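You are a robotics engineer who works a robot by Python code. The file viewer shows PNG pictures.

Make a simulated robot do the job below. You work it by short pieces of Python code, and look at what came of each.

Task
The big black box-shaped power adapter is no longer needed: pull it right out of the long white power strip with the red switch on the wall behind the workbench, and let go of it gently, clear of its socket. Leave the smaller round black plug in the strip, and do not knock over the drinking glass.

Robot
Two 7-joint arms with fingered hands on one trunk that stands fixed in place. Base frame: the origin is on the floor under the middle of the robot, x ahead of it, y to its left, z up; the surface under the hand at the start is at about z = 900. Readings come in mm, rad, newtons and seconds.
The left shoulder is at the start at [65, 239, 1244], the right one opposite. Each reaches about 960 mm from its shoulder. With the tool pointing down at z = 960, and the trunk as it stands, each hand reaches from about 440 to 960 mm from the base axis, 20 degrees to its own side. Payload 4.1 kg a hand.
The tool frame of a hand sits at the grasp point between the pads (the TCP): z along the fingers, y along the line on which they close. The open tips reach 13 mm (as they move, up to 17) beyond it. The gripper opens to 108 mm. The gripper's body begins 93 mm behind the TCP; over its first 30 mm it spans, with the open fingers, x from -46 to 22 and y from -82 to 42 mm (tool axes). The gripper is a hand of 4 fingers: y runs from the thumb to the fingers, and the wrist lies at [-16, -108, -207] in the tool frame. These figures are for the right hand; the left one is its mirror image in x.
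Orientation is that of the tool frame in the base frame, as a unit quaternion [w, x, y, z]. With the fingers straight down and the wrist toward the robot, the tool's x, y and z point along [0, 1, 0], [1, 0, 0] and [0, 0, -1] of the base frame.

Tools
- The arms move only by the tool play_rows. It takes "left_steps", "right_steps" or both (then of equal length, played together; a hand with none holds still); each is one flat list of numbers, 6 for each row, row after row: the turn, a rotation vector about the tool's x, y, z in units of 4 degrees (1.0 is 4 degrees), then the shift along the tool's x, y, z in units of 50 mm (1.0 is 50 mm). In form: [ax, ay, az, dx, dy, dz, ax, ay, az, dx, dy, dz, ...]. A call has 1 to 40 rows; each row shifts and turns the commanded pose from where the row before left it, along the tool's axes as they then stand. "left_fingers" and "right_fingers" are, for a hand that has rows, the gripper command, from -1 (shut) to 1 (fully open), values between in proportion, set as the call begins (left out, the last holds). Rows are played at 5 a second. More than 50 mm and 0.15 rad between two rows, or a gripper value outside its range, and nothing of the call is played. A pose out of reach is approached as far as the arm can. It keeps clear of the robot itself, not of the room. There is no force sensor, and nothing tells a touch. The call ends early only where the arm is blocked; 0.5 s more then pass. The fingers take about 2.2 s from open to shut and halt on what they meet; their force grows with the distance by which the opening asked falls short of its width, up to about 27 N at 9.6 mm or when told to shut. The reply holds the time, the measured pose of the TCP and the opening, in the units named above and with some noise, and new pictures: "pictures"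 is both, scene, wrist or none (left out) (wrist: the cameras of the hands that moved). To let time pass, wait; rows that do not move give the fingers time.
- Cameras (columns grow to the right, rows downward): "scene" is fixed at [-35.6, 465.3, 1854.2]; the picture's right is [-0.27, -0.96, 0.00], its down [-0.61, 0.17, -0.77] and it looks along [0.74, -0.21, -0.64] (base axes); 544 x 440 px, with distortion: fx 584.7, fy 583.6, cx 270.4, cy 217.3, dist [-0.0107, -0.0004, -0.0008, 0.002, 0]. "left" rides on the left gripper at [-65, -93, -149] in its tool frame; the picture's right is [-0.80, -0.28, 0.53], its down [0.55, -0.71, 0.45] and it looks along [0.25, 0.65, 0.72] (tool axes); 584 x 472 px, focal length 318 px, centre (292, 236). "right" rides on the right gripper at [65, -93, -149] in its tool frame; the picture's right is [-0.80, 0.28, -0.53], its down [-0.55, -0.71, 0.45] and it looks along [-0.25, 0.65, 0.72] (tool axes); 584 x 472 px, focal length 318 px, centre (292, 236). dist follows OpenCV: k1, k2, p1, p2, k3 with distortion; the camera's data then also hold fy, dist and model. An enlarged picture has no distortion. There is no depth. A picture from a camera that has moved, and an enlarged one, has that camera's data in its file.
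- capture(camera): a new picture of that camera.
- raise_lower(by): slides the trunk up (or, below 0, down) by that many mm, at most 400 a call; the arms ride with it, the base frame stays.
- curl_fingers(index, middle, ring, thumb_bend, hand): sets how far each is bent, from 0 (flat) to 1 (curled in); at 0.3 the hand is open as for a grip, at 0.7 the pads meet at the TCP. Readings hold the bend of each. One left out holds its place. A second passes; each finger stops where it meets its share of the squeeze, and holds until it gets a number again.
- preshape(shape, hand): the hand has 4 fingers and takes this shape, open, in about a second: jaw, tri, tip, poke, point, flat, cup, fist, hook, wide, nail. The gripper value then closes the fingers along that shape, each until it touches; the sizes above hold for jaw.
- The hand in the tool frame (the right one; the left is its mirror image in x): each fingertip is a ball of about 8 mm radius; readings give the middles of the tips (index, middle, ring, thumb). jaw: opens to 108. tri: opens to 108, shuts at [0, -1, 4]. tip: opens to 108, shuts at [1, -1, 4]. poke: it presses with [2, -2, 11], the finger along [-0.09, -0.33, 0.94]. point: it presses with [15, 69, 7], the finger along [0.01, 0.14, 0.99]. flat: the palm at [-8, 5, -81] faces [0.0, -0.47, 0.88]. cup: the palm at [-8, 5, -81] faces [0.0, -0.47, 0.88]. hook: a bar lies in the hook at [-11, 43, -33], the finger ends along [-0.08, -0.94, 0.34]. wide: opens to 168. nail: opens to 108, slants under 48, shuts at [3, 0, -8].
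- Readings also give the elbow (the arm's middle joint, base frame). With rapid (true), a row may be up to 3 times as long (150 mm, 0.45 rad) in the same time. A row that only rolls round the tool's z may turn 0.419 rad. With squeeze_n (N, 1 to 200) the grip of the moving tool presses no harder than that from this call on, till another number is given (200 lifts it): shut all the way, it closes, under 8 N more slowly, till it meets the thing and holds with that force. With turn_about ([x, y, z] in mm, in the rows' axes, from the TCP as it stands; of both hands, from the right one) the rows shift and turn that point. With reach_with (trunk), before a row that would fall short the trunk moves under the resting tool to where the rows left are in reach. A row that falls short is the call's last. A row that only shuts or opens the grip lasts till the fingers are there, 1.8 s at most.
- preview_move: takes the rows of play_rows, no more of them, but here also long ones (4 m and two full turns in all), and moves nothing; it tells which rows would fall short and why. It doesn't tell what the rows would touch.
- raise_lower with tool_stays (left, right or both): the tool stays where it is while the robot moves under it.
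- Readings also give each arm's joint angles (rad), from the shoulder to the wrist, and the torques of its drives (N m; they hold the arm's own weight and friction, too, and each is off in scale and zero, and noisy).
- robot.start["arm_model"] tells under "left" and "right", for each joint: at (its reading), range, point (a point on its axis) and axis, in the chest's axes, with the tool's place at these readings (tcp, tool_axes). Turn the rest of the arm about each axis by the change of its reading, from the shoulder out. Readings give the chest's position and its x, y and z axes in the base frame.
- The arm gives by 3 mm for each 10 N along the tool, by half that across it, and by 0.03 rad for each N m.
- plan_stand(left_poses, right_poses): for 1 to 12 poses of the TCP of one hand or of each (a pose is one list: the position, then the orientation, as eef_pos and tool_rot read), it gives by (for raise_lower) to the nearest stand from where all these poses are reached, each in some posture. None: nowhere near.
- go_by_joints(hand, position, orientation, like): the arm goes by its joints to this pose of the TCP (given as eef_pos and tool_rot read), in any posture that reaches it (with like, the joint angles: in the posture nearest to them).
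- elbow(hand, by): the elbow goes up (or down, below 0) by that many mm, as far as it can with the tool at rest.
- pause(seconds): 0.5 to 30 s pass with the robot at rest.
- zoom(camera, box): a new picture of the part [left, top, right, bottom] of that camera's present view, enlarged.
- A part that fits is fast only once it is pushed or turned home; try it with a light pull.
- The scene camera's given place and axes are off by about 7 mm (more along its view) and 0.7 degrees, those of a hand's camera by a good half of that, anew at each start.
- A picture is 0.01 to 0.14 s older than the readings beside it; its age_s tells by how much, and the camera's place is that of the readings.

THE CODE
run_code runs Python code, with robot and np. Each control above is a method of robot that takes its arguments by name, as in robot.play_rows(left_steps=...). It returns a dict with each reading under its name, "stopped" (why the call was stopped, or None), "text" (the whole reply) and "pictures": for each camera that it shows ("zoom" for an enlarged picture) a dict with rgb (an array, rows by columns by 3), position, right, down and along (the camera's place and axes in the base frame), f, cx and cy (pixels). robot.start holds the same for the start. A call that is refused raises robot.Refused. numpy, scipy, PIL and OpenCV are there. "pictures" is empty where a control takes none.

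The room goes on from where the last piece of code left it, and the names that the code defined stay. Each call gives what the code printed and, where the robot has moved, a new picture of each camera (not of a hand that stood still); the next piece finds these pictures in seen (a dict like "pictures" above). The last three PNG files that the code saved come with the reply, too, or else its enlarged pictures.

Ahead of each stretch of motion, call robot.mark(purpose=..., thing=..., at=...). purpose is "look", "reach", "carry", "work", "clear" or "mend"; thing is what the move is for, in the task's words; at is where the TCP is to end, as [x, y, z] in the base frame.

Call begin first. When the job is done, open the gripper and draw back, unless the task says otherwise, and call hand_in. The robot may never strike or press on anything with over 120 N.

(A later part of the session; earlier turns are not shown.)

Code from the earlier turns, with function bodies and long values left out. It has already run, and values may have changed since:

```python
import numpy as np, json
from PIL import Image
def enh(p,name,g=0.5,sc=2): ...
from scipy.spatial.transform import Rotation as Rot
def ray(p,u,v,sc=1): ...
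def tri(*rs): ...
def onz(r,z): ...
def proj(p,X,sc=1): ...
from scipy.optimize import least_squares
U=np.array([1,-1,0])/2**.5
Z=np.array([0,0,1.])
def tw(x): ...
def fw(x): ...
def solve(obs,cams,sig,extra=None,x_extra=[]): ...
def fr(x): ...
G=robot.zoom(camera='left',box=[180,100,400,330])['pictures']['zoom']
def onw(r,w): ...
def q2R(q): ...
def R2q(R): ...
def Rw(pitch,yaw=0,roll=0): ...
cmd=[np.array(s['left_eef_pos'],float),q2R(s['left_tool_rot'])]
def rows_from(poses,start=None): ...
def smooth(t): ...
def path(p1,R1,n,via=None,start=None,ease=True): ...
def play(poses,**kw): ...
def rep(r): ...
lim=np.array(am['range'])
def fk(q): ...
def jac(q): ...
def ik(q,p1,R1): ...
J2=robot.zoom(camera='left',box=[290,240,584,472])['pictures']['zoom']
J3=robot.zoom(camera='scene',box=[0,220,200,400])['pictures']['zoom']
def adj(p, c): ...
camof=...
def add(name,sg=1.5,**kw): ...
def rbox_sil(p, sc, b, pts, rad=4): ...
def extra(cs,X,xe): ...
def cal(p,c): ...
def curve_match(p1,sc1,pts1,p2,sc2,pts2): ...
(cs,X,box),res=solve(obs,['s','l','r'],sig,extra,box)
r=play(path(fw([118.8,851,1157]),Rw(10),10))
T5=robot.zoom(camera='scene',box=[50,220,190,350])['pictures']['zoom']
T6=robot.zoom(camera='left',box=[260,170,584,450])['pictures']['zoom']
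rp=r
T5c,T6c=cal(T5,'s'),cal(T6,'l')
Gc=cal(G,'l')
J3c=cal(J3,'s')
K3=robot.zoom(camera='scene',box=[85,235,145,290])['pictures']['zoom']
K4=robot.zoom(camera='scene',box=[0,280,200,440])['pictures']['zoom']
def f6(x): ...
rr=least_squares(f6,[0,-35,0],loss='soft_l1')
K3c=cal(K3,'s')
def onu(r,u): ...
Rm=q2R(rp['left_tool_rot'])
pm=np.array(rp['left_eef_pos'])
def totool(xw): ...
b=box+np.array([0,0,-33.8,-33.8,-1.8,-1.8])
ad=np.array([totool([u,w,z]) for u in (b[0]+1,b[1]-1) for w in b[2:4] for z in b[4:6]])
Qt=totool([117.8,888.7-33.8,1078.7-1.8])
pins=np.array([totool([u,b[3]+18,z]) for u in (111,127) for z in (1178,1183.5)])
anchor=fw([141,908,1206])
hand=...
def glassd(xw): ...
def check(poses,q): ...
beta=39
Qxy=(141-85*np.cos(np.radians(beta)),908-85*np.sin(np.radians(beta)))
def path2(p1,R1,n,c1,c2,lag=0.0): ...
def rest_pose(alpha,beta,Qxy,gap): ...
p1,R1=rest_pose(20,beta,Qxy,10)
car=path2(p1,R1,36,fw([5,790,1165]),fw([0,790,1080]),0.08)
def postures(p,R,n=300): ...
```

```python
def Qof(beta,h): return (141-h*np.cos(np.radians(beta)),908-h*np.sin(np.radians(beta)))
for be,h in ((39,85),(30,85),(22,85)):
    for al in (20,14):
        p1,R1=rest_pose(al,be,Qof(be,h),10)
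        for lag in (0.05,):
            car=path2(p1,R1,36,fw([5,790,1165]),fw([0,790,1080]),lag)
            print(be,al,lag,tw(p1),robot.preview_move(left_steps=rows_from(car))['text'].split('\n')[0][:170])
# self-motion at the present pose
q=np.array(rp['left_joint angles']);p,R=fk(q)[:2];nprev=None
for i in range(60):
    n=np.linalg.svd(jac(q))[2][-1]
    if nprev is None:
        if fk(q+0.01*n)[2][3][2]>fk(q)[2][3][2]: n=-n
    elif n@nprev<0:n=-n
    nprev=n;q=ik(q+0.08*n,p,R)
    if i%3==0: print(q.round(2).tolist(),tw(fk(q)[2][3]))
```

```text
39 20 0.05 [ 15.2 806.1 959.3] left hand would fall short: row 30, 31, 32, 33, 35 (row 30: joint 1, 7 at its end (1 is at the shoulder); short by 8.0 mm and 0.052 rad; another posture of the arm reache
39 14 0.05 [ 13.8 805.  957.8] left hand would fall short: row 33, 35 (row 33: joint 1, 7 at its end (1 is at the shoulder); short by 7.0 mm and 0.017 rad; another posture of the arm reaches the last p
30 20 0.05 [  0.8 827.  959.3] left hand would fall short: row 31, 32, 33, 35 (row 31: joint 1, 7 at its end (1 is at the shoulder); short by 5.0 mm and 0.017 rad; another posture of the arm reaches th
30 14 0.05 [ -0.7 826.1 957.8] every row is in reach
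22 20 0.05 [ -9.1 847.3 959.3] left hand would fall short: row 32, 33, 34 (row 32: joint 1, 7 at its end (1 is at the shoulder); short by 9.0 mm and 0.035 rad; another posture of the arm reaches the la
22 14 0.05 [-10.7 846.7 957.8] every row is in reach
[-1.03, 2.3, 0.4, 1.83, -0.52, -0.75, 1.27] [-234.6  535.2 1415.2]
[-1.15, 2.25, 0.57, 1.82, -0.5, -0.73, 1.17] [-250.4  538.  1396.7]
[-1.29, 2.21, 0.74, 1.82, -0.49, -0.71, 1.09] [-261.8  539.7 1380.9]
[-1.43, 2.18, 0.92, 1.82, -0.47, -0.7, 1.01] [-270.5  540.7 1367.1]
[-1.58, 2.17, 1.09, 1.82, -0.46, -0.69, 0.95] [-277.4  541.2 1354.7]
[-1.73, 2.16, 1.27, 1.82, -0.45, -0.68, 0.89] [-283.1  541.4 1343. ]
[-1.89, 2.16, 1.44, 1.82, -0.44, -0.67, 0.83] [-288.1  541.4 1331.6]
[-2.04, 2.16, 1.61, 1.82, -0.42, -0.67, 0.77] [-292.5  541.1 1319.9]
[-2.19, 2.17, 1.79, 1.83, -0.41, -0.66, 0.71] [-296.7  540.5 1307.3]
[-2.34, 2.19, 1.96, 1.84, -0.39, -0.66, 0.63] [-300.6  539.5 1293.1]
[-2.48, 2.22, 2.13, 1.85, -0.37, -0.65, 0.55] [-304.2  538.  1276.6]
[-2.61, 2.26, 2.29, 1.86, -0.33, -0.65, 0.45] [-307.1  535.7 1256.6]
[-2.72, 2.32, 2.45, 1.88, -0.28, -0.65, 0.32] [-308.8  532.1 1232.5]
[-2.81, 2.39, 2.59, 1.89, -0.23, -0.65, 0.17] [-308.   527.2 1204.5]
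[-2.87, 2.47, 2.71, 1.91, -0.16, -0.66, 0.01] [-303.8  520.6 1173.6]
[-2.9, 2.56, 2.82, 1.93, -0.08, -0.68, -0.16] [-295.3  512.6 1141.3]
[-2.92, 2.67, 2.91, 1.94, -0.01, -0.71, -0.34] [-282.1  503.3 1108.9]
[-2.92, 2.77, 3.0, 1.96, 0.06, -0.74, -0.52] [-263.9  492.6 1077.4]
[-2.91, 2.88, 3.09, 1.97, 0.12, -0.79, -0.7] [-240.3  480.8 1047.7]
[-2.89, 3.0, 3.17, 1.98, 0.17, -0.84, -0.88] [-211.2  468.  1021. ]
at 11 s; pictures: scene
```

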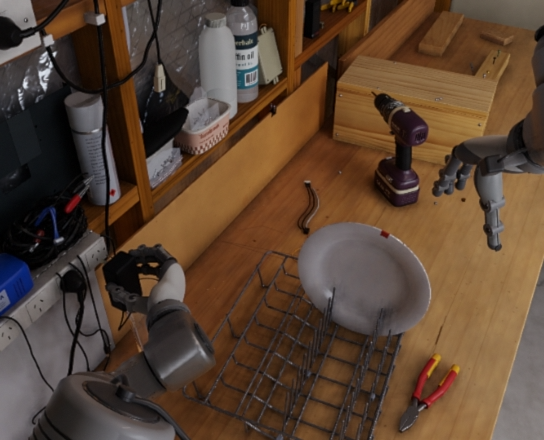

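```python
beta=29;Qxy=Qof(32,76)
p1,R1=rest_pose(13,beta,Qxy,24)
car=path2(p1,R1,30,fw([5,790,1165]),fw([-5,805,1080]),0.05)
check(car,np.array(rp['left_joint angles']))
for al in (18,13,6):
    fin=path(*rest_pose(al,beta,Qxy,-1),5,start=car[-1])
    p,R=fin[-1]
    print(al,tw(p),'len',np.linalg.norm(p+R@Qt-anchor),robot.preview_move(left_steps=rows_from(car+fin))['text'].split('\n')[0][:170])
print(max(np.linalg.norm(np.array(rows_from(car)).reshape(-1,6)[:,:3],axis=1))*4)
```

```text
[ 117.7  850.4 1157.1] Q [ 117.7  856.8 1077.6] len 140 glass 10 72 wmax 892 861 [-1.01, 2.33, 0.36, 1.8, -0.54, -0.76, 1.33] [-223.5  535.7 1421. ]
[ 114.5  848.7 1157.3] Q [ 114.7  855.  1077.8] len 141 glass 10 72 wmax 890 859 [-1.0, 2.32, 0.35, 1.81, -0.54, -0.76, 1.33] [-227.4  534.7 1420.6]
[ 109.5  846.1 1157.5] Q [ 110.7  851.7 1077.9] len 143 glass 13 73 wmax 888 857 [-0.99, 2.31, 0.35, 1.83, -0.53, -0.77, 1.32] [-233.   533.4 1419.8]
[ 102.9  842.6 1157.5] Q [ 106.2  847.  1078. ] len 146 glass 17 74 wmax 885 855 [-0.98, 2.29, 0.35, 1.86, -0.51, -0.79, 1.32] [-239.7  531.9 1418.6]
[  95.2  838.7 1157.3] Q [ 101.4  841.4 1077.8] len 150 glass 22 75 wmax 882 853 [-0.98, 2.27, 0.34, 1.89, -0.47, -0.81, 1.32] [-247.2  530.2 1416.8]
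[  86.6  834.4 1156.6] Q [  96.7  835.1 1077.5] len 154 glass 28 76 wmax 878 851 [-0.97, 2.25, 0.34, 1.92, -0.43, -0.85, 1.33] [-255.   528.5 1414.6]
[  77.4  829.9 1155.2] Q [  92.3  828.5 1076.9] len 159 glass 31 77 wmax 875 849 [-0.96, 2.23, 0.35, 1.96, -0.38, -0.88, 1.34] [-262.5  526.8 1411.9]
[  68.1  825.6 1153. ] Q [  88.3  822.  1076. ] len 165 glass 33 79 wmax 871 848 [-0.96, 2.21, 0.36, 1.99, -0.33, -0.93, 1.37] [-269.3  525.4 1409. ]
[  58.8  821.4 1149.9] Q [  85.1  815.8 1074.8] len 170 glass 36 81 wmax 867 847 [-0.97, 2.19, 0.37, 2.02, -0.28, -0.97, 1.4] [-275.   524.2 1406.2]
[  49.8  817.7 1145.7] Q [  82.6  810.5 1073.4] len 175 glass 40 83 wmax 863 847 [-0.97, 2.17, 0.38, 2.05, -0.22, -1.02, 1.45] [-279.4  523.4 1403.6]
[  41.4  814.5 1140.4] Q [  80.9  806.2 1071.6] len 179 glass 43 85 wmax 860 846 [-0.98, 2.16, 0.4, 2.08, -0.15, -1.06, 1.52] [-282.4  523.  1401.4]
[  33.7  811.9 1133.9] Q [  80.   803.1 1069.6] len 183 glass 46 86 wmax 856 846 [-1.0, 2.16, 0.42, 2.1, -0.09, -1.1, 1.59] [-284.2  522.9 1399.6]
[  26.8  810.  1126.3] Q [  79.6  801.5 1067.2] len 185 glass 49 88 wmax 852 847 [-1.01, 2.15, 0.44, 2.11, -0.02, -1.13, 1.67] [-284.9  523.2 1398.2]
[  20.8  808.8 1117.6] Q [  79.7  801.3 1064.4] len 188 glass 51 88 wmax 849 847 [-1.03, 2.15, 0.46, 2.12, 0.05, -1.16, 1.76] [-284.7  523.8 1397.1]
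[  15.8  808.2 1107.9] Q [  80.2  802.7 1061.2] len 189 glass 53 89 wmax 845 847 [-1.04, 2.16, 0.48, 2.12, 0.12, -1.17, 1.85] [-283.9  524.6 1396. ]
[  11.7  808.2 1097.4] Q [  80.7  805.5 1057.5] len 190 glass 55 90 wmax 844 848 [-1.06, 2.16, 0.5, 2.12, 0.19, -1.17, 1.94] [-282.5  525.6 1395. ]
[   8.6  808.9 1086.1] Q [  81.2  809.5 1053.2] len 191 glass 53 92 wmax 842 848 [-1.08, 2.16, 0.52, 2.11, 0.26, -1.16, 2.04] [-280.8  526.9 1394. ]
[   6.2  810.  1074.3] Q [  81.4  814.6 1048.3] len 193 glass 50 94 wmax 843 850 [-1.11, 2.17, 0.54, 2.09, 0.33, -1.14, 2.13] [-278.9  528.2 1392.7]
[   4.7  811.6 1062.2] Q [  81.5  820.5 1042.8] len 195 glass 48 97 wmax 848 853 [-1.13, 2.17, 0.55, 2.07, 0.39, -1.12, 2.22] [-276.6  529.8 1391.3]
[   3.8  813.5 1049.9] Q [  81.2  827.  1036.7] len 197 glass 46 102 wmax 852 859 [-1.16, 2.18, 0.57, 2.05, 0.44, -1.08, 2.31] [-274.2  531.5 1389.6]
[   3.4  815.6 1037.8] Q [  80.7  833.6 1030.2] len 200 glass 44 106 wmax 857 865 [-1.18, 2.19, 0.58, 2.03, 0.49, -1.04, 2.39] [-271.5  533.4 1387.7]
[   3.5  817.8 1026.1] Q [  80.   840.2 1023.4] len 204 glass 44 110 wmax 862 870 [-1.21, 2.19, 0.6, 2.0, 0.53, -1.0, 2.46] [-268.6  535.4 1385.6]
[   3.9  820.  1014.9] Q [  79.1  846.6 1016.4] len 209 glass 44 113 wmax 866 874 [-1.24, 2.2, 0.61, 1.98, 0.57, -0.96, 2.53] [-265.6  537.5 1383.2]
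[   4.5  822.2 1004.5] Q [  78.1  852.4 1009.5] len 214 glass 44 116 wmax 870 878 [-1.27, 2.21, 0.62, 1.95, 0.6, -0.92, 2.59] [-262.6  539.5 1380.7]
[  5.2 824.2 995.2] Q [  77.3  857.4 1002.8] len 219 glass 45 117 wmax 874 881 [-1.29, 2.22, 0.63, 1.93, 0.62, -0.88, 2.64] [-259.6  541.5 1378.2]
[  5.9 826.  987.2] Q [ 76.6 861.6 996.8] len 224 glass 46 114 wmax 877 883 [-1.32, 2.23, 0.64, 1.91, 0.63, -0.84, 2.69] [-256.7  543.4 1375.9]
[  6.6 827.4 980.6] Q [ 76.2 864.7 991.5] len 228 glass 47 112 wmax 879 885 [-1.34, 2.24, 0.64, 1.9, 0.64, -0.82, 2.72] [-254.   545.  1373.7]
[  7.1 828.5 975.7] Q [ 76.2 866.7 987.3] len 232 glass 47 111 wmax 881 886 [-1.35, 2.25, 0.64, 1.88, 0.64, -0.8, 2.74] [-251.6  546.4 1372.1]
[  7.5 829.2 972.6] Q [ 76.4 867.5 984.3] len 234 glass 47 111 wmax 881 886 [-1.36, 2.25, 0.64, 1.88, 0.64, -0.8, 2.75] [-249.7  547.4 1371. ]
[  7.6 829.4 971.5] Q [ 76.5 867.7 983.2] len 235 glass 47 110 wmax 882 887 [-1.36, 2.25, 0.64, 1.87, 0.63, -0.8, 2.75] [-249.   547.8 1370.6]
18 [  8.7 830.1 947.8] len 251.4056086428277 left hand would fall short: row 33, 34 (row 33: joint 1, 7 at its end (1 is at the shoulder); short by 9.0 mm and 0.035 rad; another posture of the arm reaches the last p
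13 [  7.6 829.4 946.5] len 259.19140001638823 left hand would fall short: row 34 (row 34: joint 1, 7 at its end (1 is at the shoulder); short by 8.0 mm and 0.0 rad; another posture of the arm reaches the last pose; w
6 [  6.9 829.  944.1] len 270.8283804591752 every row is in reach
7.9389888947728595
at 11 s; pictures: scene
```

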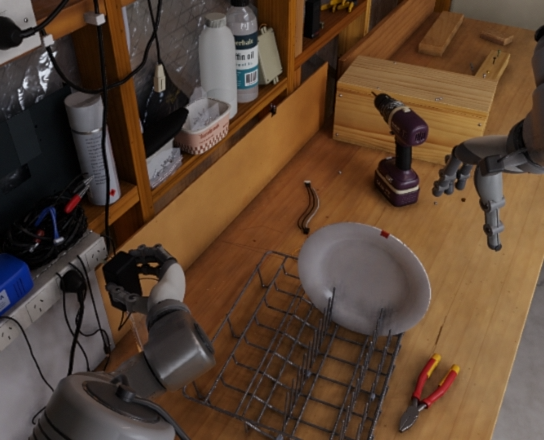

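```python
def margin(p,R,dz):
    p=p-Z*dz;q=np.array([-1.2,2.25,0.6,1.9,0.6,-0.8,2.75]);q=ik(q,p,R);best=(-9,None)
    for sgn in (1,-1):
        qq=q.copy();nprev=None
        for i in range(40):
            n=np.linalg.svd(jac(qq))[2][-1]
            if nprev is None: n=n*np.sign(n[0])*sgn
            elif n@nprev<0:n=-n
            nprev=n;qq=ik(qq+0.05*n,p,R)
            m=min((qq-lim[:,0]).min(),(lim[:,1]-qq).min())
            if m>best[0]:best=(m,qq.copy())
    return best
for dz in (100,0,-60,-120,-180):
    for al,be in ((13,29),(18,29),(13,22)):
        m,q=margin(*rest_pose(al,be,Qxy,0),dz);print(dz,al,be,round(m,3),q.round(2).tolist(),tw(fk(q)[2][3])+Z*dz)
```

```text
100 13 29 -0.389 [-1.54, 2.56, 0.39, 1.64, 0.29, -0.59, 3.38] [-148.5  576.8 1427.4]
100 18 29 -0.467 [-1.62, 2.5, 0.48, 1.63, 0.16, -0.63, 3.46] [-172.9  576.4 1416. ]
100 13 22 -0.427 [-1.58, 2.52, 0.41, 1.56, 0.11, -0.49, 3.41] [-165.5  576.4 1422.2]
0 13 29 -0.061 [-1.21, 2.42, 0.29, 1.84, 0.51, -0.64, 3.06] [-193.9  553.7 1394.8]
0 18 29 -0.144 [-1.29, 2.35, 0.38, 1.84, 0.38, -0.66, 3.15] [-219.7  553.3 1380.3]
0 13 22 -0.07 [-1.22, 2.39, 0.27, 1.78, 0.37, -0.52, 3.05] [-206.9  552.6 1391. ]
-60 13 29 0.163 [-0.99, 2.34, 0.24, 1.93, 0.69, -0.69, 2.84] [-223.4  534.8 1362.9]
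-60 18 29 0.093 [-1.06, 2.26, 0.33, 1.93, 0.56, -0.71, 2.91] [-250.9  534.4 1344.8]
-60 13 22 0.183 [-0.97, 2.33, 0.17, 1.87, 0.58, -0.54, 2.81] [-230.2  532.7 1363.1]
-120 13 29 0.332 [-0.82, 2.23, 0.29, 1.98, 0.89, -0.82, 2.56] [-264.   518.3 1307.2]
-120 18 29 0.331 [-0.82, 2.18, 0.28, 1.99, 0.76, -0.79, 2.66] [-280.9  516.2 1297. ]
-120 13 22 0.361 [-0.79, 2.2, 0.24, 1.94, 0.86, -0.7, 2.44] [-275.4  515.5 1303.3]
-180 13 29 0.43 [-0.7, 2.14, 0.4, 1.99, 1.05, -0.98, 2.33] [-294.5  507.6 1240.2]
-180 18 29 0.48 [-0.67, 2.09, 0.36, 2.02, 0.95, -0.94, 2.41] [-310.5  504.4 1229.2]
-180 13 22 0.467 [-0.66, 2.1, 0.35, 1.95, 1.05, -0.87, 2.18] [-306.9  504.7 1232.8]
at 11 s; pictures: none, as the robot has not moved
```

```python
p1,R1=rest_pose(13,beta,Qxy,22)
car=path2(p1+Z*90,R1,30,fw([10,790,1165]),fw([-5,800,1110]),0.05)
pv=robot.preview_move(left_steps=rows_from(car))['text'];print(pv)
assert pv.startswith('every')
for p,R in car[::3]:
    A_=[tw(p+R@x) for x in list(ad)+[Qt]+list(pins)];H_=[tw(p+R@x) for x in hand]
    assert min(map(glassd,A_))>9 and min(map(glassd,H_))>40 and max(x[1] for x in H_)<890
robot.mark(purpose='carry',thing='big black box-shaped power adapter',at=rest_pose(10,beta,Qxy,0)[0].tolist())
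r=play(car)
if r['stopped'] is None and np.linalg.norm(np.array(r['left_eef_pos'])-cmd[0])<5:
    r=robot.raise_lower(by=-90);cmd[0]=cmd[0]-Z*90;rep(r)
```

```text
every row is in reach
left fingertips at the last pose, as now bent (base frame): [[608.0, 606.0, 1059.0], [592.0, 612.0, 1051.0], [575.0, 617.0, 1049.0], [581.0, 553.0, 1056.0]]
t 17.5 stopped None tcp(wall) [   7.1  829.5 1060.8] cmd [   7.6  829.4 1059.5] roterr [0.09, -0.32, -0.06] width 36.8
 elbow [-278.4  520.8 1413.3] q [-0.89, 2.187, 0.38, 1.993, 0.853, -0.866, 2.553] tau [14.12, 7.93, 9.19, -3.01, -1.29, 0.01, 0.01] chest [4.4, 2.4, 1244.0]
 tips [[2.4, 859.9, 1059.8], [-12.7, 852.8, 1052.9], [-29.0, 843.5, 1050.4], [19.9, 802.3, 1057.3]] [0.54, 0.53, 0.54, 0.55]
t 19.2 stopped None tcp(wall) [  5.8 827.9 970.2] cmd [  7.6 829.4 969.5] roterr [-0.02, -0.3, -0.03] width 36.8
 elbow [-273.9  522.8 1329.8] q [-0.869, 2.197, 0.353, 1.997, 0.853, -0.857, 2.564] tau [13.74, 8.27, 9.31, -3.23, -1.41, 0.11, 0.07] chest [4.7, 2.9, 1154.8]
 tips [[1.1, 858.3, 969.2], [-14.1, 851.2, 962.4], [-30.4, 841.9, 959.8], [18.5, 800.6, 966.7]] [0.54, 0.53, 0.54, 0.55]
at 19 s; pictures: scene, right, left
```

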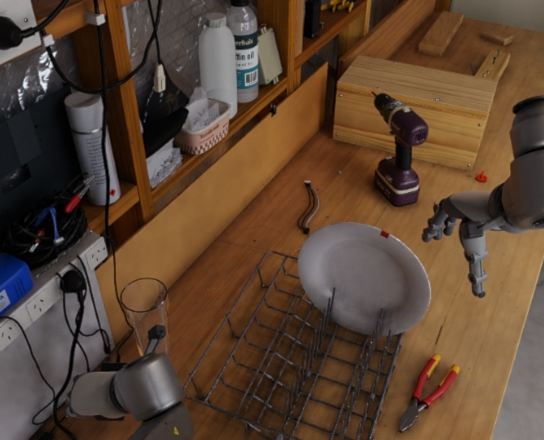

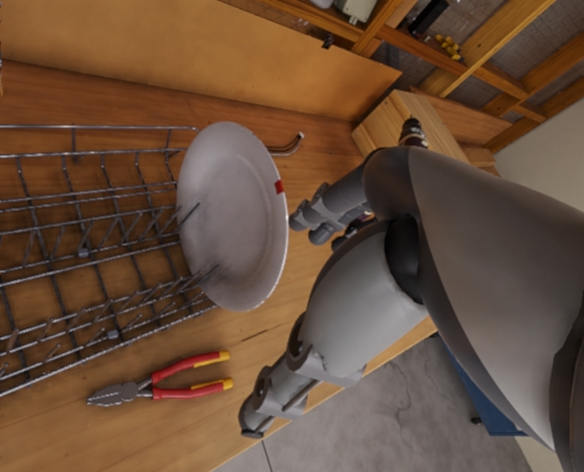

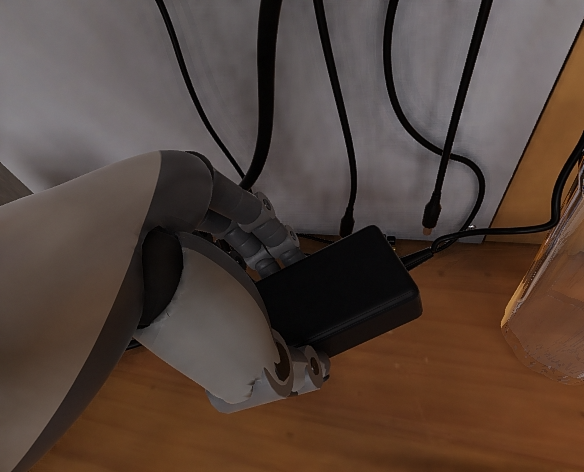

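```python
r3=r
V1=robot.zoom(camera='scene',box=[60,225,220,385])['pictures']['zoom'];enh(V1,'a.png',0.6)
V2=robot.zoom(camera='left',box=[340,100,584,360])['pictures']['zoom'];enh(V2,'b.png',0.5)
Rn=q2R(r['left_tool_rot']);pn=np.array(r['left_eef_pos'])
Qn=pn+Rn@Qt;print(tw(Qn),np.linalg.norm(Qn-anchor),proj(cal(V1,'s'),Qn,2),proj(cal(V2,'l'),Qn,2),proj(cal(V1,'s'),anchor,2),[tw(pn+Rn@x) for x in pins])
```

```text
[ 74.7 866.2 982.3] 237.04914864479008 [421.7 721.7] [591.8 533.5] [339.1  58.2] [array([ -0.9, 815.9, 924.9]), array([ -5.5, 813.3, 923.7]), array([ -8.6, 829.9, 924.8]), array([-13.3, 827.3, 923.6])]
at 19 s; pictures: a.png, b.png
```

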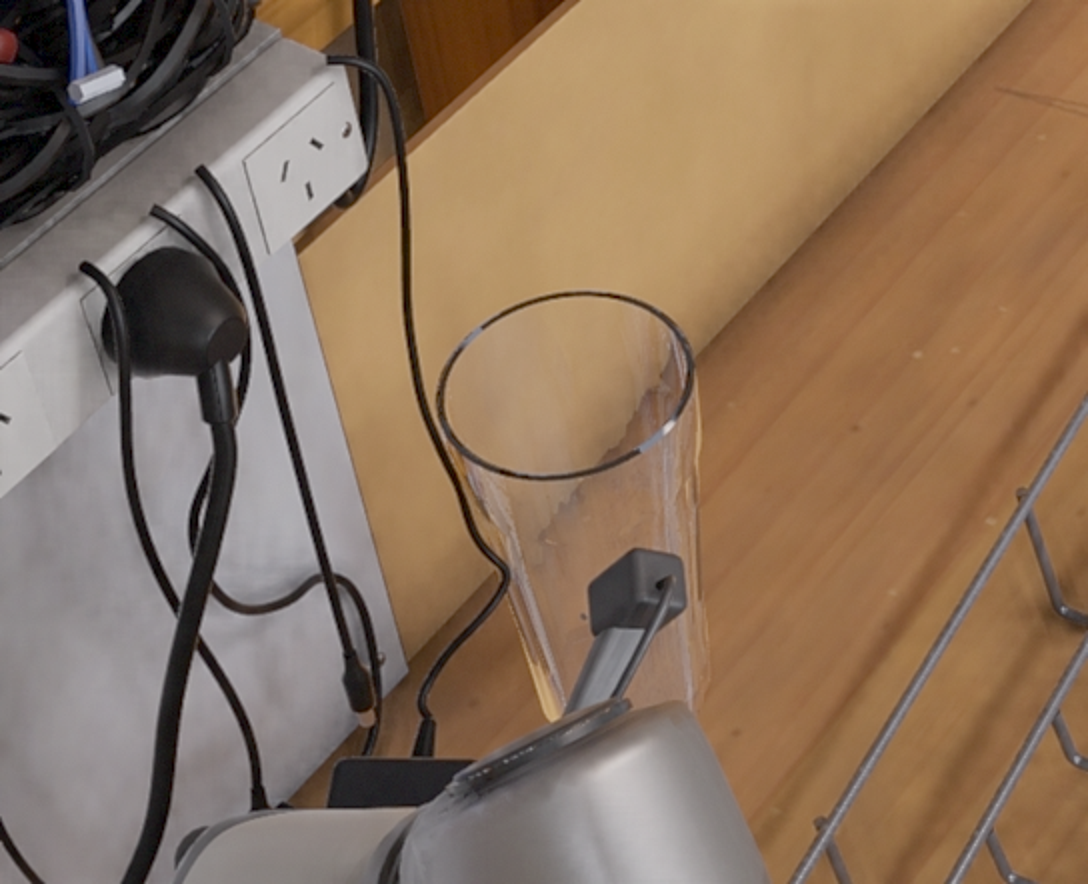

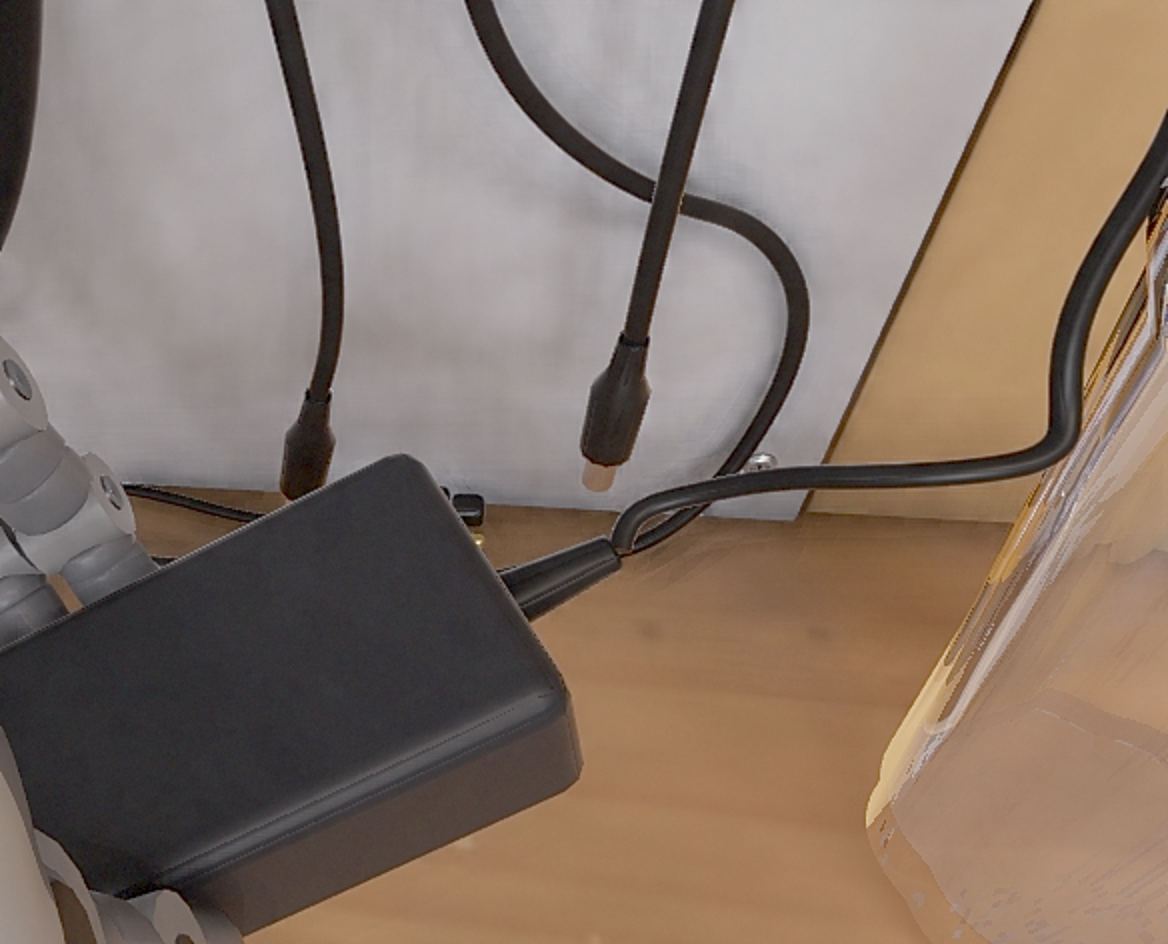

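```python
V1c,V2c=cal(V1,'s'),cal(V2,'l')
sc_pts=[(427,722),(422,700),(432,675),(462,635),(495,600),(506,578),(495,558),(475,535),(460,490),(435,435),(415,375),(406,290),(404,170),(395,110),(378,75),(355,62),(330,60)]
curve_match(V2c,2,[(618,548),(632,515),(680,497),(760,480),(900,476),(1020,465),(1060,440),(1072,340),(1110,250),(1165,140)],V1c,2,sc_pts)
print(tw(tri(ray(V2c,615,548,2),ray(V1c,427,721,2))[0]))
# pose of adapter in the tool: silhouettes
def fpose(x):
    Rx=Rot.from_rotvec(x[3:]/100).as_matrix()
    Rw_=Rn@Rx@Rm.T   # rotation from pulled-out state to now
    def back(p):
        q=dict(p);q['position']=pm+Rw_.T@(p['position']-pn-Rn@x[:3])
        for k in('right','down','along'):q[k]=Rw_.T@p[k]
        return q
    out=rbox_sil(back(V2c),2,b,[(20,641),(350,473),(450,502),(545,645),(540,805),(270,922),(576,735)])+rbox_sil(back(V1c),2,b,[(360,758),(460,759),(331,790)])
    Qx=pn+Rn@(Rx@Qt+x[:3])
    out+=list((proj(V2c,Qx,2)-[615,548])/8)+list((proj(V1c,Qx,2)-[427,721])/4)
    return np.r_[out,x[:3]/2,x[3:]/4]
rr=least_squares(fpose,np.zeros(6),loss='soft_l1');print(rr.x[:3],np.degrees(rr.x[3:]/100),rr.fun)
```

```text
(618, 548) [426.9 721.4] [ 79.8 870.1 973.8] [0. 0.]
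(632, 515) [423.  704.4] [ 80.7 870.9 981.5] [0. 0.]
(680, 497) [428.3 684.3] [ 87.5 874.3 982.3] [0. 0.]
(760, 480) [448.1 653.5] [ 96.3 871.5 990.5] [0. 0.]
(900, 476) [481.1 614.7] [112.3 870.1 994.4] [0.1 0.1]
(1020, 465) [504.2 581.6] [125.3 870.4 997.5] [0. 0.]
(1060, 440) [495.8 559.4] [139.9 889.1 982.4] [0. 0.]
(1072, 340) [474.6 533.9] [ 133.9  889.5 1002. ] [0. 0.]
(1110, 250) [467. 511.] [ 129.3  885.2 1021.2] [0. 0.]
(1165, 140) [456.3 481.9] [ 128.5  886.  1036.3] [0. 0.]
[ 79.1 869.1 975.4]
[-1.3 -1.8  1.2] [0.5 0.6 0.2] [-0.2  0.4  0.3  0.3  0.9  0.1 -0.1 -0.1 -0.3  0.1 -0.6 -0.2  0.9 -0.2
 -0.6 -0.9  0.6  0.2  0.3  0.1]
at 19 s; pictures: none, as the robot has not moved
```

```python
Rx=Rot.from_rotvec(rr.x[3:]/100).as_matrix()
Qt=Rx@Qt+rr.x[:3];pins=pins@Rx.T+rr.x[:3];ad=ad@Rx.T+rr.x[:3]
p2,R2=rest_pose(9,beta,Qxy,0)
print(tw(p2),np.linalg.norm(p2+R2@Qt-anchor))
r=play(path(p2,R2,9))
V3=robot.zoom(camera='scene',box=[60,225,220,385])['pictures']['zoom'];enh(V3,'a.png',0.6)
V4=robot.zoom(camera='left',box=[340,100,584,360])['pictures']['zoom'];enh(V4,'b.png',0.5)
Rn=q2R(r['left_tool_rot']);pn=np.array(r['left_eef_pos'])
Qn=pn+Rn@Qt;print(tw(Qn),np.linalg.norm(Qn-anchor),[tw(pn+Rn@x) for x in pins])
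```

```text
[  4.4 830.3 946.8] 265.8126655099524
t 21.5 stopped None tcp(wall) [  3.5 828.9 946.9] cmd [  4.4 830.3 946.8] roterr [-0.06, -0.41, -0.01] width 36.8
 elbow [-250.7  528.1 1334.7] q [-0.93, 2.264, 0.346, 1.96, 0.89, -0.829, 2.559] tau [14.69, 6.04, 8.06, -2.86, -1.18, -0.12, -0.01] chest [5.2, 2.9, 1154.8]
 tips [[-1.3, 859.3, 945.2], [-16.9, 852.0, 939.5], [-33.3, 842.6, 938.3], [16.0, 801.6, 943.5]] [0.54, 0.53, 0.54, 0.55]
[ 75.5 866.3 952. ] 265.60331486858144 [array([ -3.9, 814.3, 902. ]), array([ -8.7, 811.7, 901.2]), array([-11.6, 828.3, 901.8]), array([-16.4, 825.7, 901. ])]
at 21 s; pictures: scene, left, a.png, b.png
```

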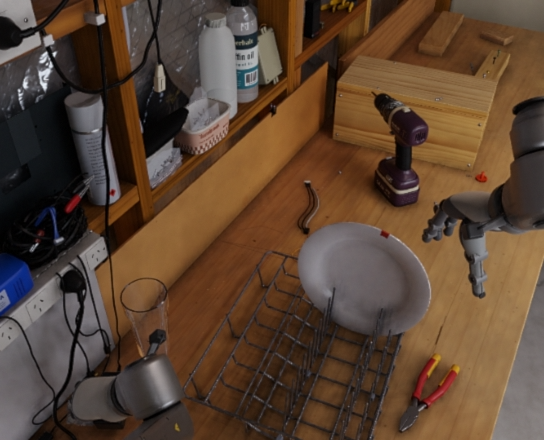

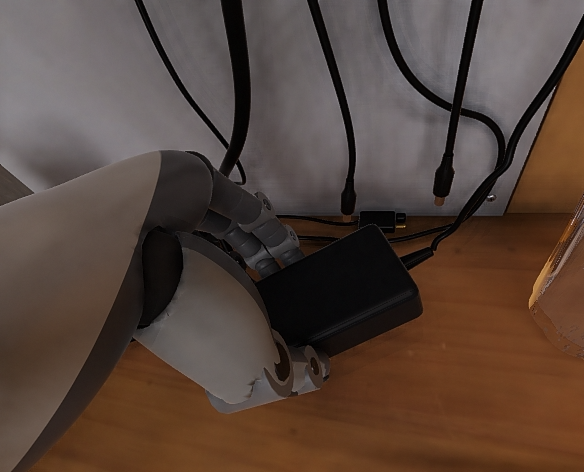

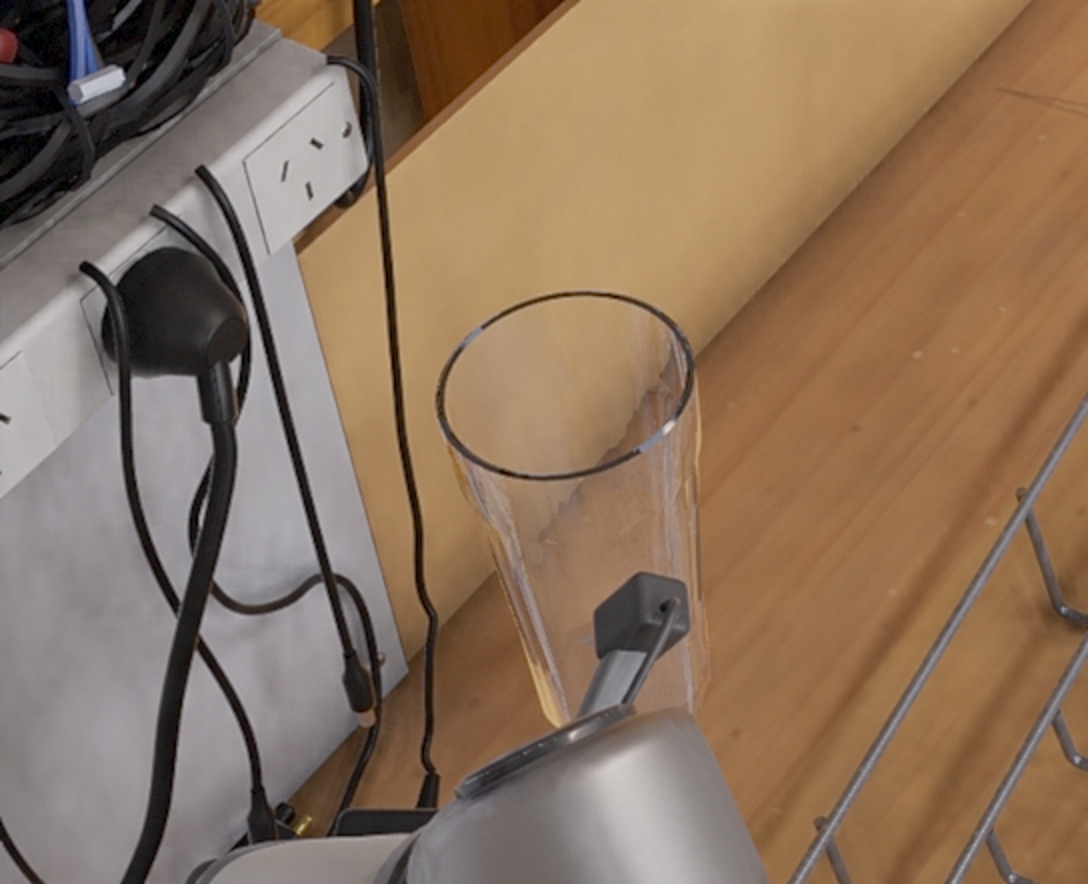

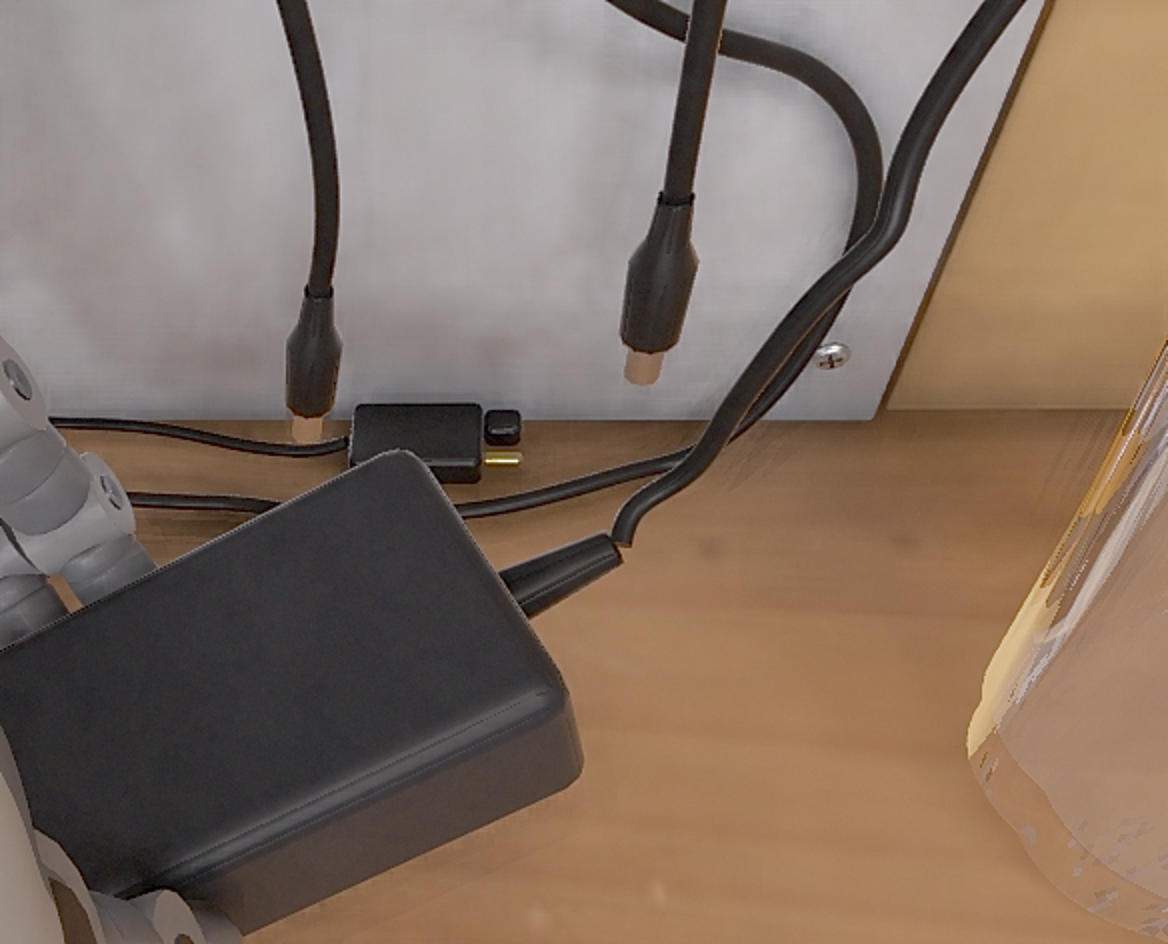

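```python
p3,R3=rest_pose(6.5,beta,Qxy,-2)
print(tw(p3),np.linalg.norm(p3+R3@Qt-anchor))
r=play(path(p3,R3,4))
V5=robot.zoom(camera='scene',box=[60,225,220,385])['pictures']['zoom'];enh(V5,'a.png',0.6)
V6=robot.zoom(camera='left',box=[340,100,584,360])['pictures']['zoom'];enh(V6,'b.png',0.5)
Rn=q2R(r['left_tool_rot']);pn=np.array(r['left_eef_pos'])
Qn=pn+Rn@Qt;print(tw(Qn),np.linalg.norm(Qn-anchor),[tw(pn+Rn@x) for x in pins])
```

```text
[  4.3 830.3 943.9] 271.9803497819364
t 22.8 stopped None tcp(wall) [  2.8 828.3 943.9] cmd [  4.3 830.3 943.9] roterr [-0.02, -0.21, 0.03] width 36.7
 elbow [-236.3  528.1 1338.9] q [-0.93, 2.3, 0.339, 1.946, 0.949, -0.833, 2.517] tau [14.71, 6.15, 7.37, -3.1, -1.04, -0.21, -0.05] chest [5.2, 2.8, 1154.8]
 tips [[-2.0, 858.7, 941.7], [-17.8, 851.2, 936.8], [-34.2, 841.9, 936.5], [15.2, 800.9, 940.6]] [0.54, 0.53, 0.54, 0.55]
[ 75.  865.7 945.2] 272.34907779641355 [array([ -6.4, 812.6, 899.7]), array([-11.2, 810. , 899.1]), array([-14.1, 826.7, 899.5]), array([-18.9, 824. , 898.9])]
at 23 s; pictures: scene, left, a.png, b.png
```

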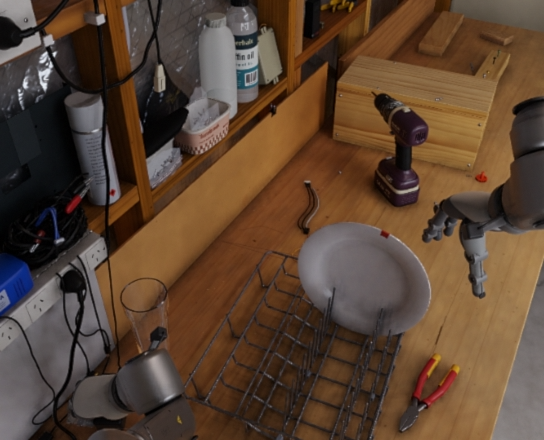

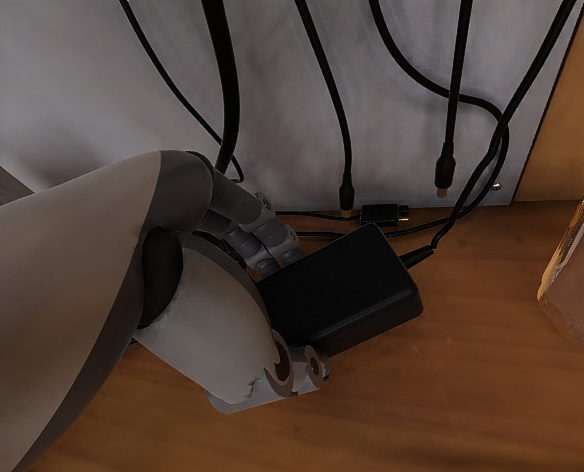

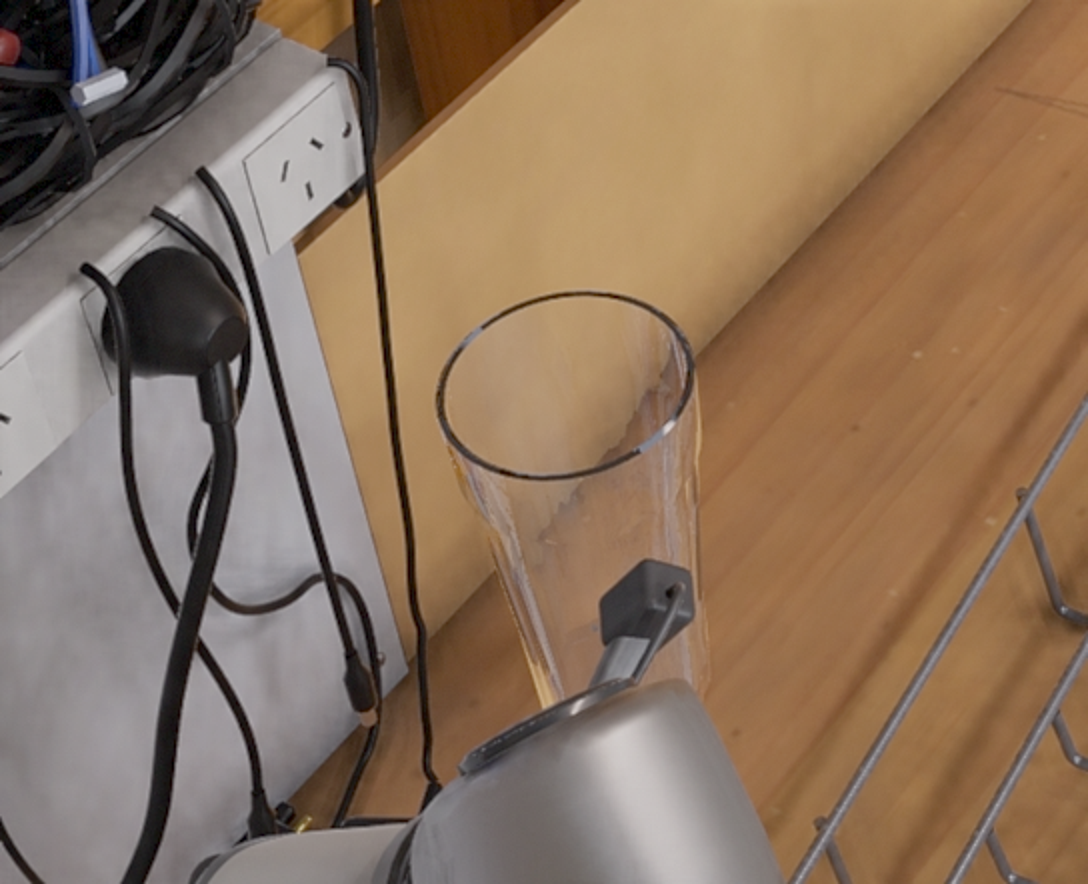

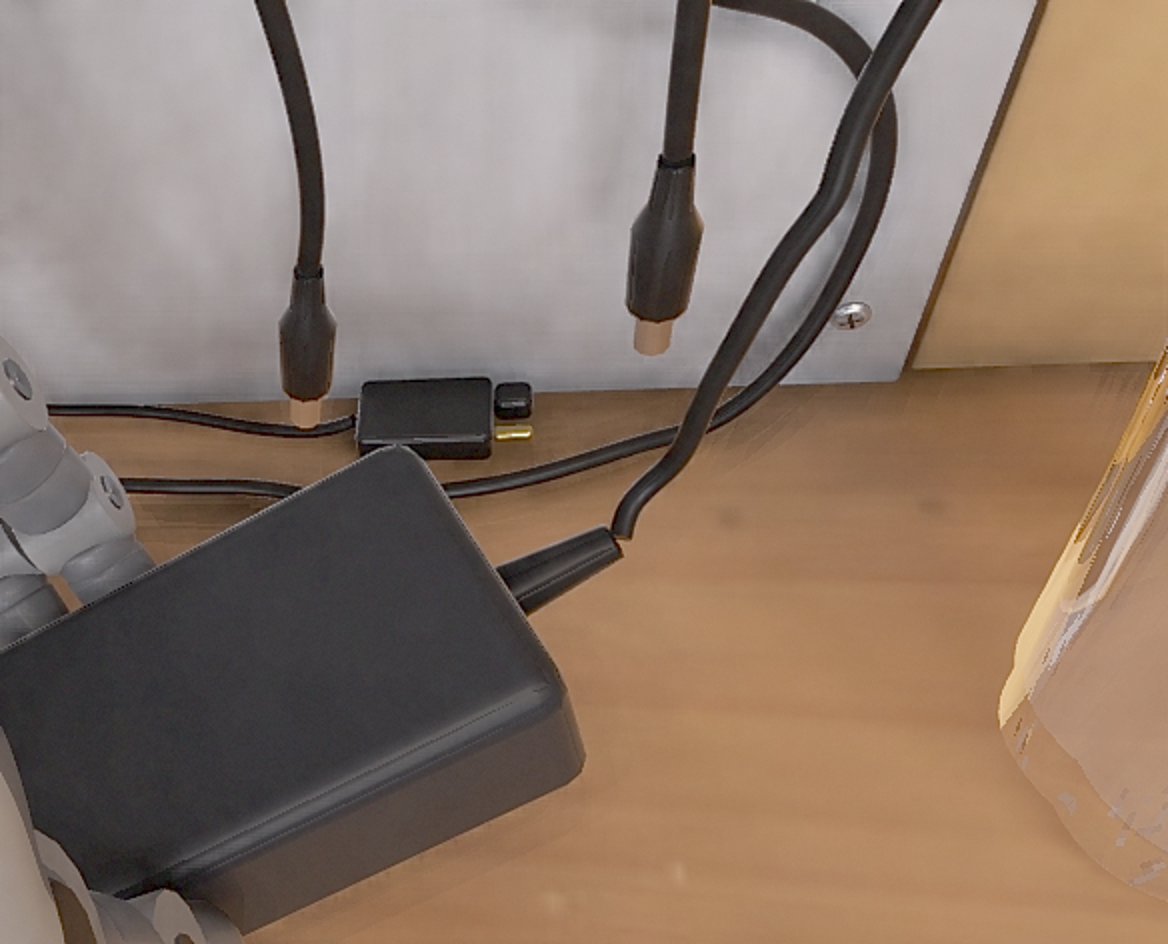

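```python
r4=r
camof.update(V1='s',V2='l',V4='l',V5='s',V6='l',J3='s')
for n,kw in dict(corner=dict(V2=(797,520),V4=(875,420),V6=(897,380),V5=(408,672),G=(804,482)),
   sp1=dict(V2=(648,632),V4=(712,547),V6=(728,517)),sp2=dict(V2=(815,640),V4=(903,555),V6=(933,507)),
   screw=dict(V2=(760,464),V4=(832,356),V6=(852,316),V5=(381,659)),
   gold=dict(V4=(522,458),V6=(532,432),V5=(309,818),G=(785,589))).items():
    x,e=tri(*[ray(cal(globals()[k],camof[k]),*uv,2) for k,uv in kw.items()]);print(n,tw(x),e)
import cv2
def shift(a,b_,box_):
    l,t,rr_,bb=box_
    g=lambda p:cv2.GaussianBlur(np.sqrt(p['rgb'][t:bb,l:rr_].mean(2)).astype(np.float32),(0,0),1)
    return cv2.phaseCorrelate(g(a),g(b_))[0]
im=np.dstack([ (255*(p['rgb'].mean(2)/255)**.45) for p in (V2,V4,V6)]).astype(np.uint8)
Image.fromarray(im[200:472,0:340]).resize((1190,952),Image.BICUBIC).save('a.png')
```

```text
corner [132.8 941.5 896. ] [1.1 0.9 1.  1.2 0.4]
sp1 [ 91.4 879.  938. ] [0.7 0.3 0.4]
sp2 [117.  877.1 942.2] [0.4 1.  1.2]
screw [119.4 936.5 921. ] [0.8 0.5 0.6 0.5]
gold [ 63.5 924.7 903.2] [0.7 0.6 1.  0.4]
at 23 s; pictures: a.png
```

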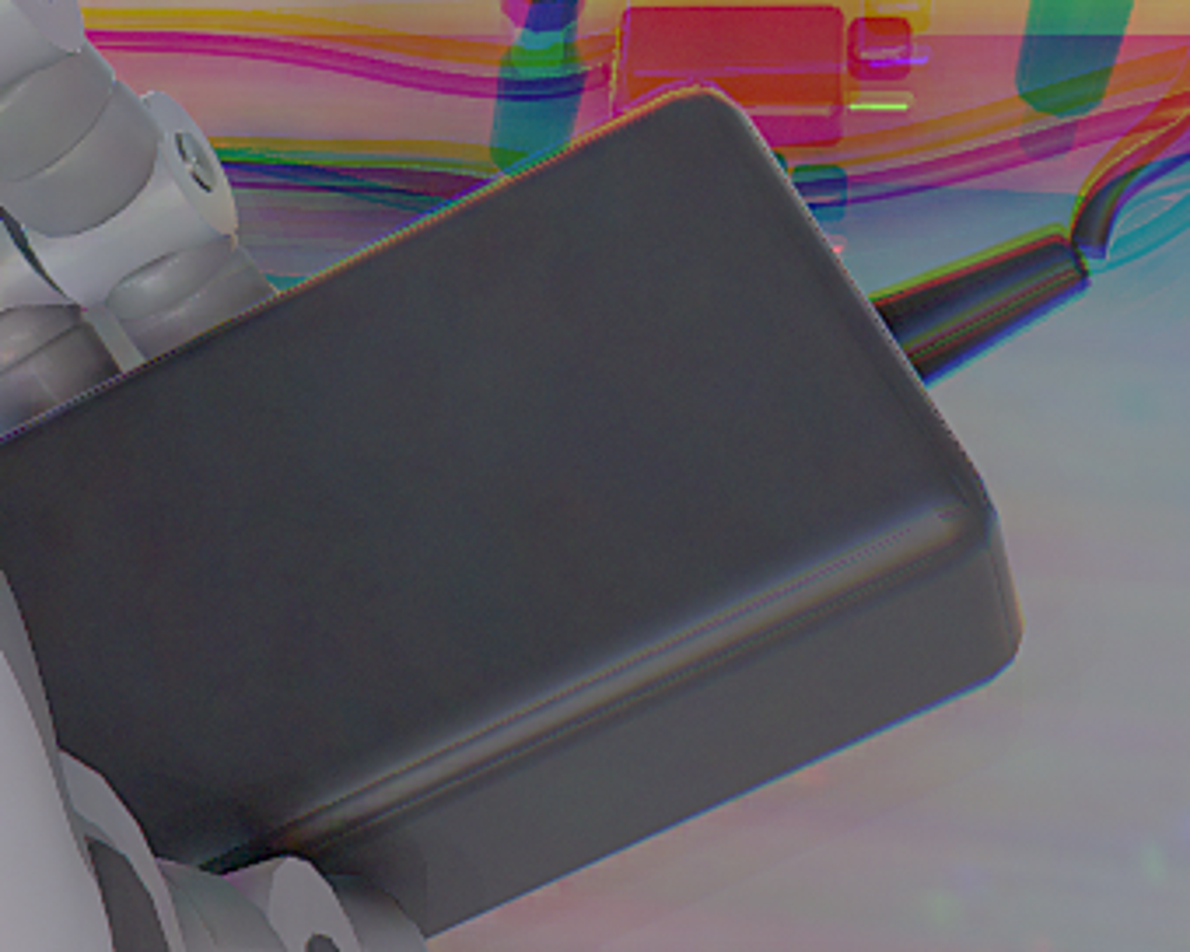

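```python
def about_Q(dalpha,dz=0):
    Qc=cmd[0]+cmd[1]@Qt
    R=cmd[1]@Rot.from_rotvec([0,-np.radians(dalpha),0]).as_matrix()
    return Qc-R@Qt+Z*dz,R
p4,R4=about_Q(2.2,0.3)
print([tw(p4+R4@x) for x in pins],[tw(cmd[0]+cmd[1]@x) for x in pins])
assert (p4+R4@pins[1])[2]<(cmd[0]+cmd[1]@pins[1])[2]
r=play(path(p4,R4,3))
V7=robot.zoom(camera='scene',box=[60,225,220,385])['pictures']['zoom']
V8=robot.zoom(camera='left',box=[340,100,584,360])['pictures']['zoom'];enh(V8,'b.png',0.5)
im=np.dstack([ (255*(p['rgb'].mean(2)/255)**.45) for p in (V6,V8,V8)]).astype(np.uint8)
Image.fromarray(im[200:472,0:340]).resize((1190,952),Image.BICUBIC).save('a.png')
Rn=q2R(r['left_tool_rot']);pn=np.array(r['left_eef_pos'])
Qn=pn+Rn@Qt;print(tw(Qn),np.linalg.norm(Qn-anchor),[tw(pn+Rn@x) for x in pins])
```

```text
[array([ -3.4, 815.4, 896.4]), array([ -8.2, 812.7, 895.6]), array([-11.1, 829.4, 896.1]), array([-15.9, 826.8, 895.4])] [array([ -5. , 814.5, 899.8]), array([ -9.8, 811.9, 899.2]), array([-12.7, 828.5, 899.5]), array([-17.5, 825.9, 899. ])]
t 23.9 stopped None tcp(wall) [  4.5 828.7 941.8] cmd [  4.4 830.3 941.1] roterr [0.07, 0.2, -0.05] width 36.7
 elbow [-245.9  527.7 1333.1] q [-0.946, 2.279, 0.347, 1.953, 0.897, -0.822, 2.562] tau [14.96, 5.84, 7.62, -3.03, -1.05, -0.08, -0.05] chest [5.2, 2.8, 1154.8]
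 tips [[-0.4, 859.0, 939.9], [-16.0, 851.6, 934.4], [-32.4, 842.3, 933.5], [16.9, 801.3, 938.5]] [0.54, 0.53, 0.54, 0.55]
[ 76.6 866.1 945.6] 271.5081339278965 [array([ -3.5, 813.6, 897.1]), array([ -8.3, 810.9, 896.4]), array([-11.2, 827.6, 896.9]), array([-16. , 825. , 896.2])]
at 24 s; pictures: scene, b.png, a.png
```

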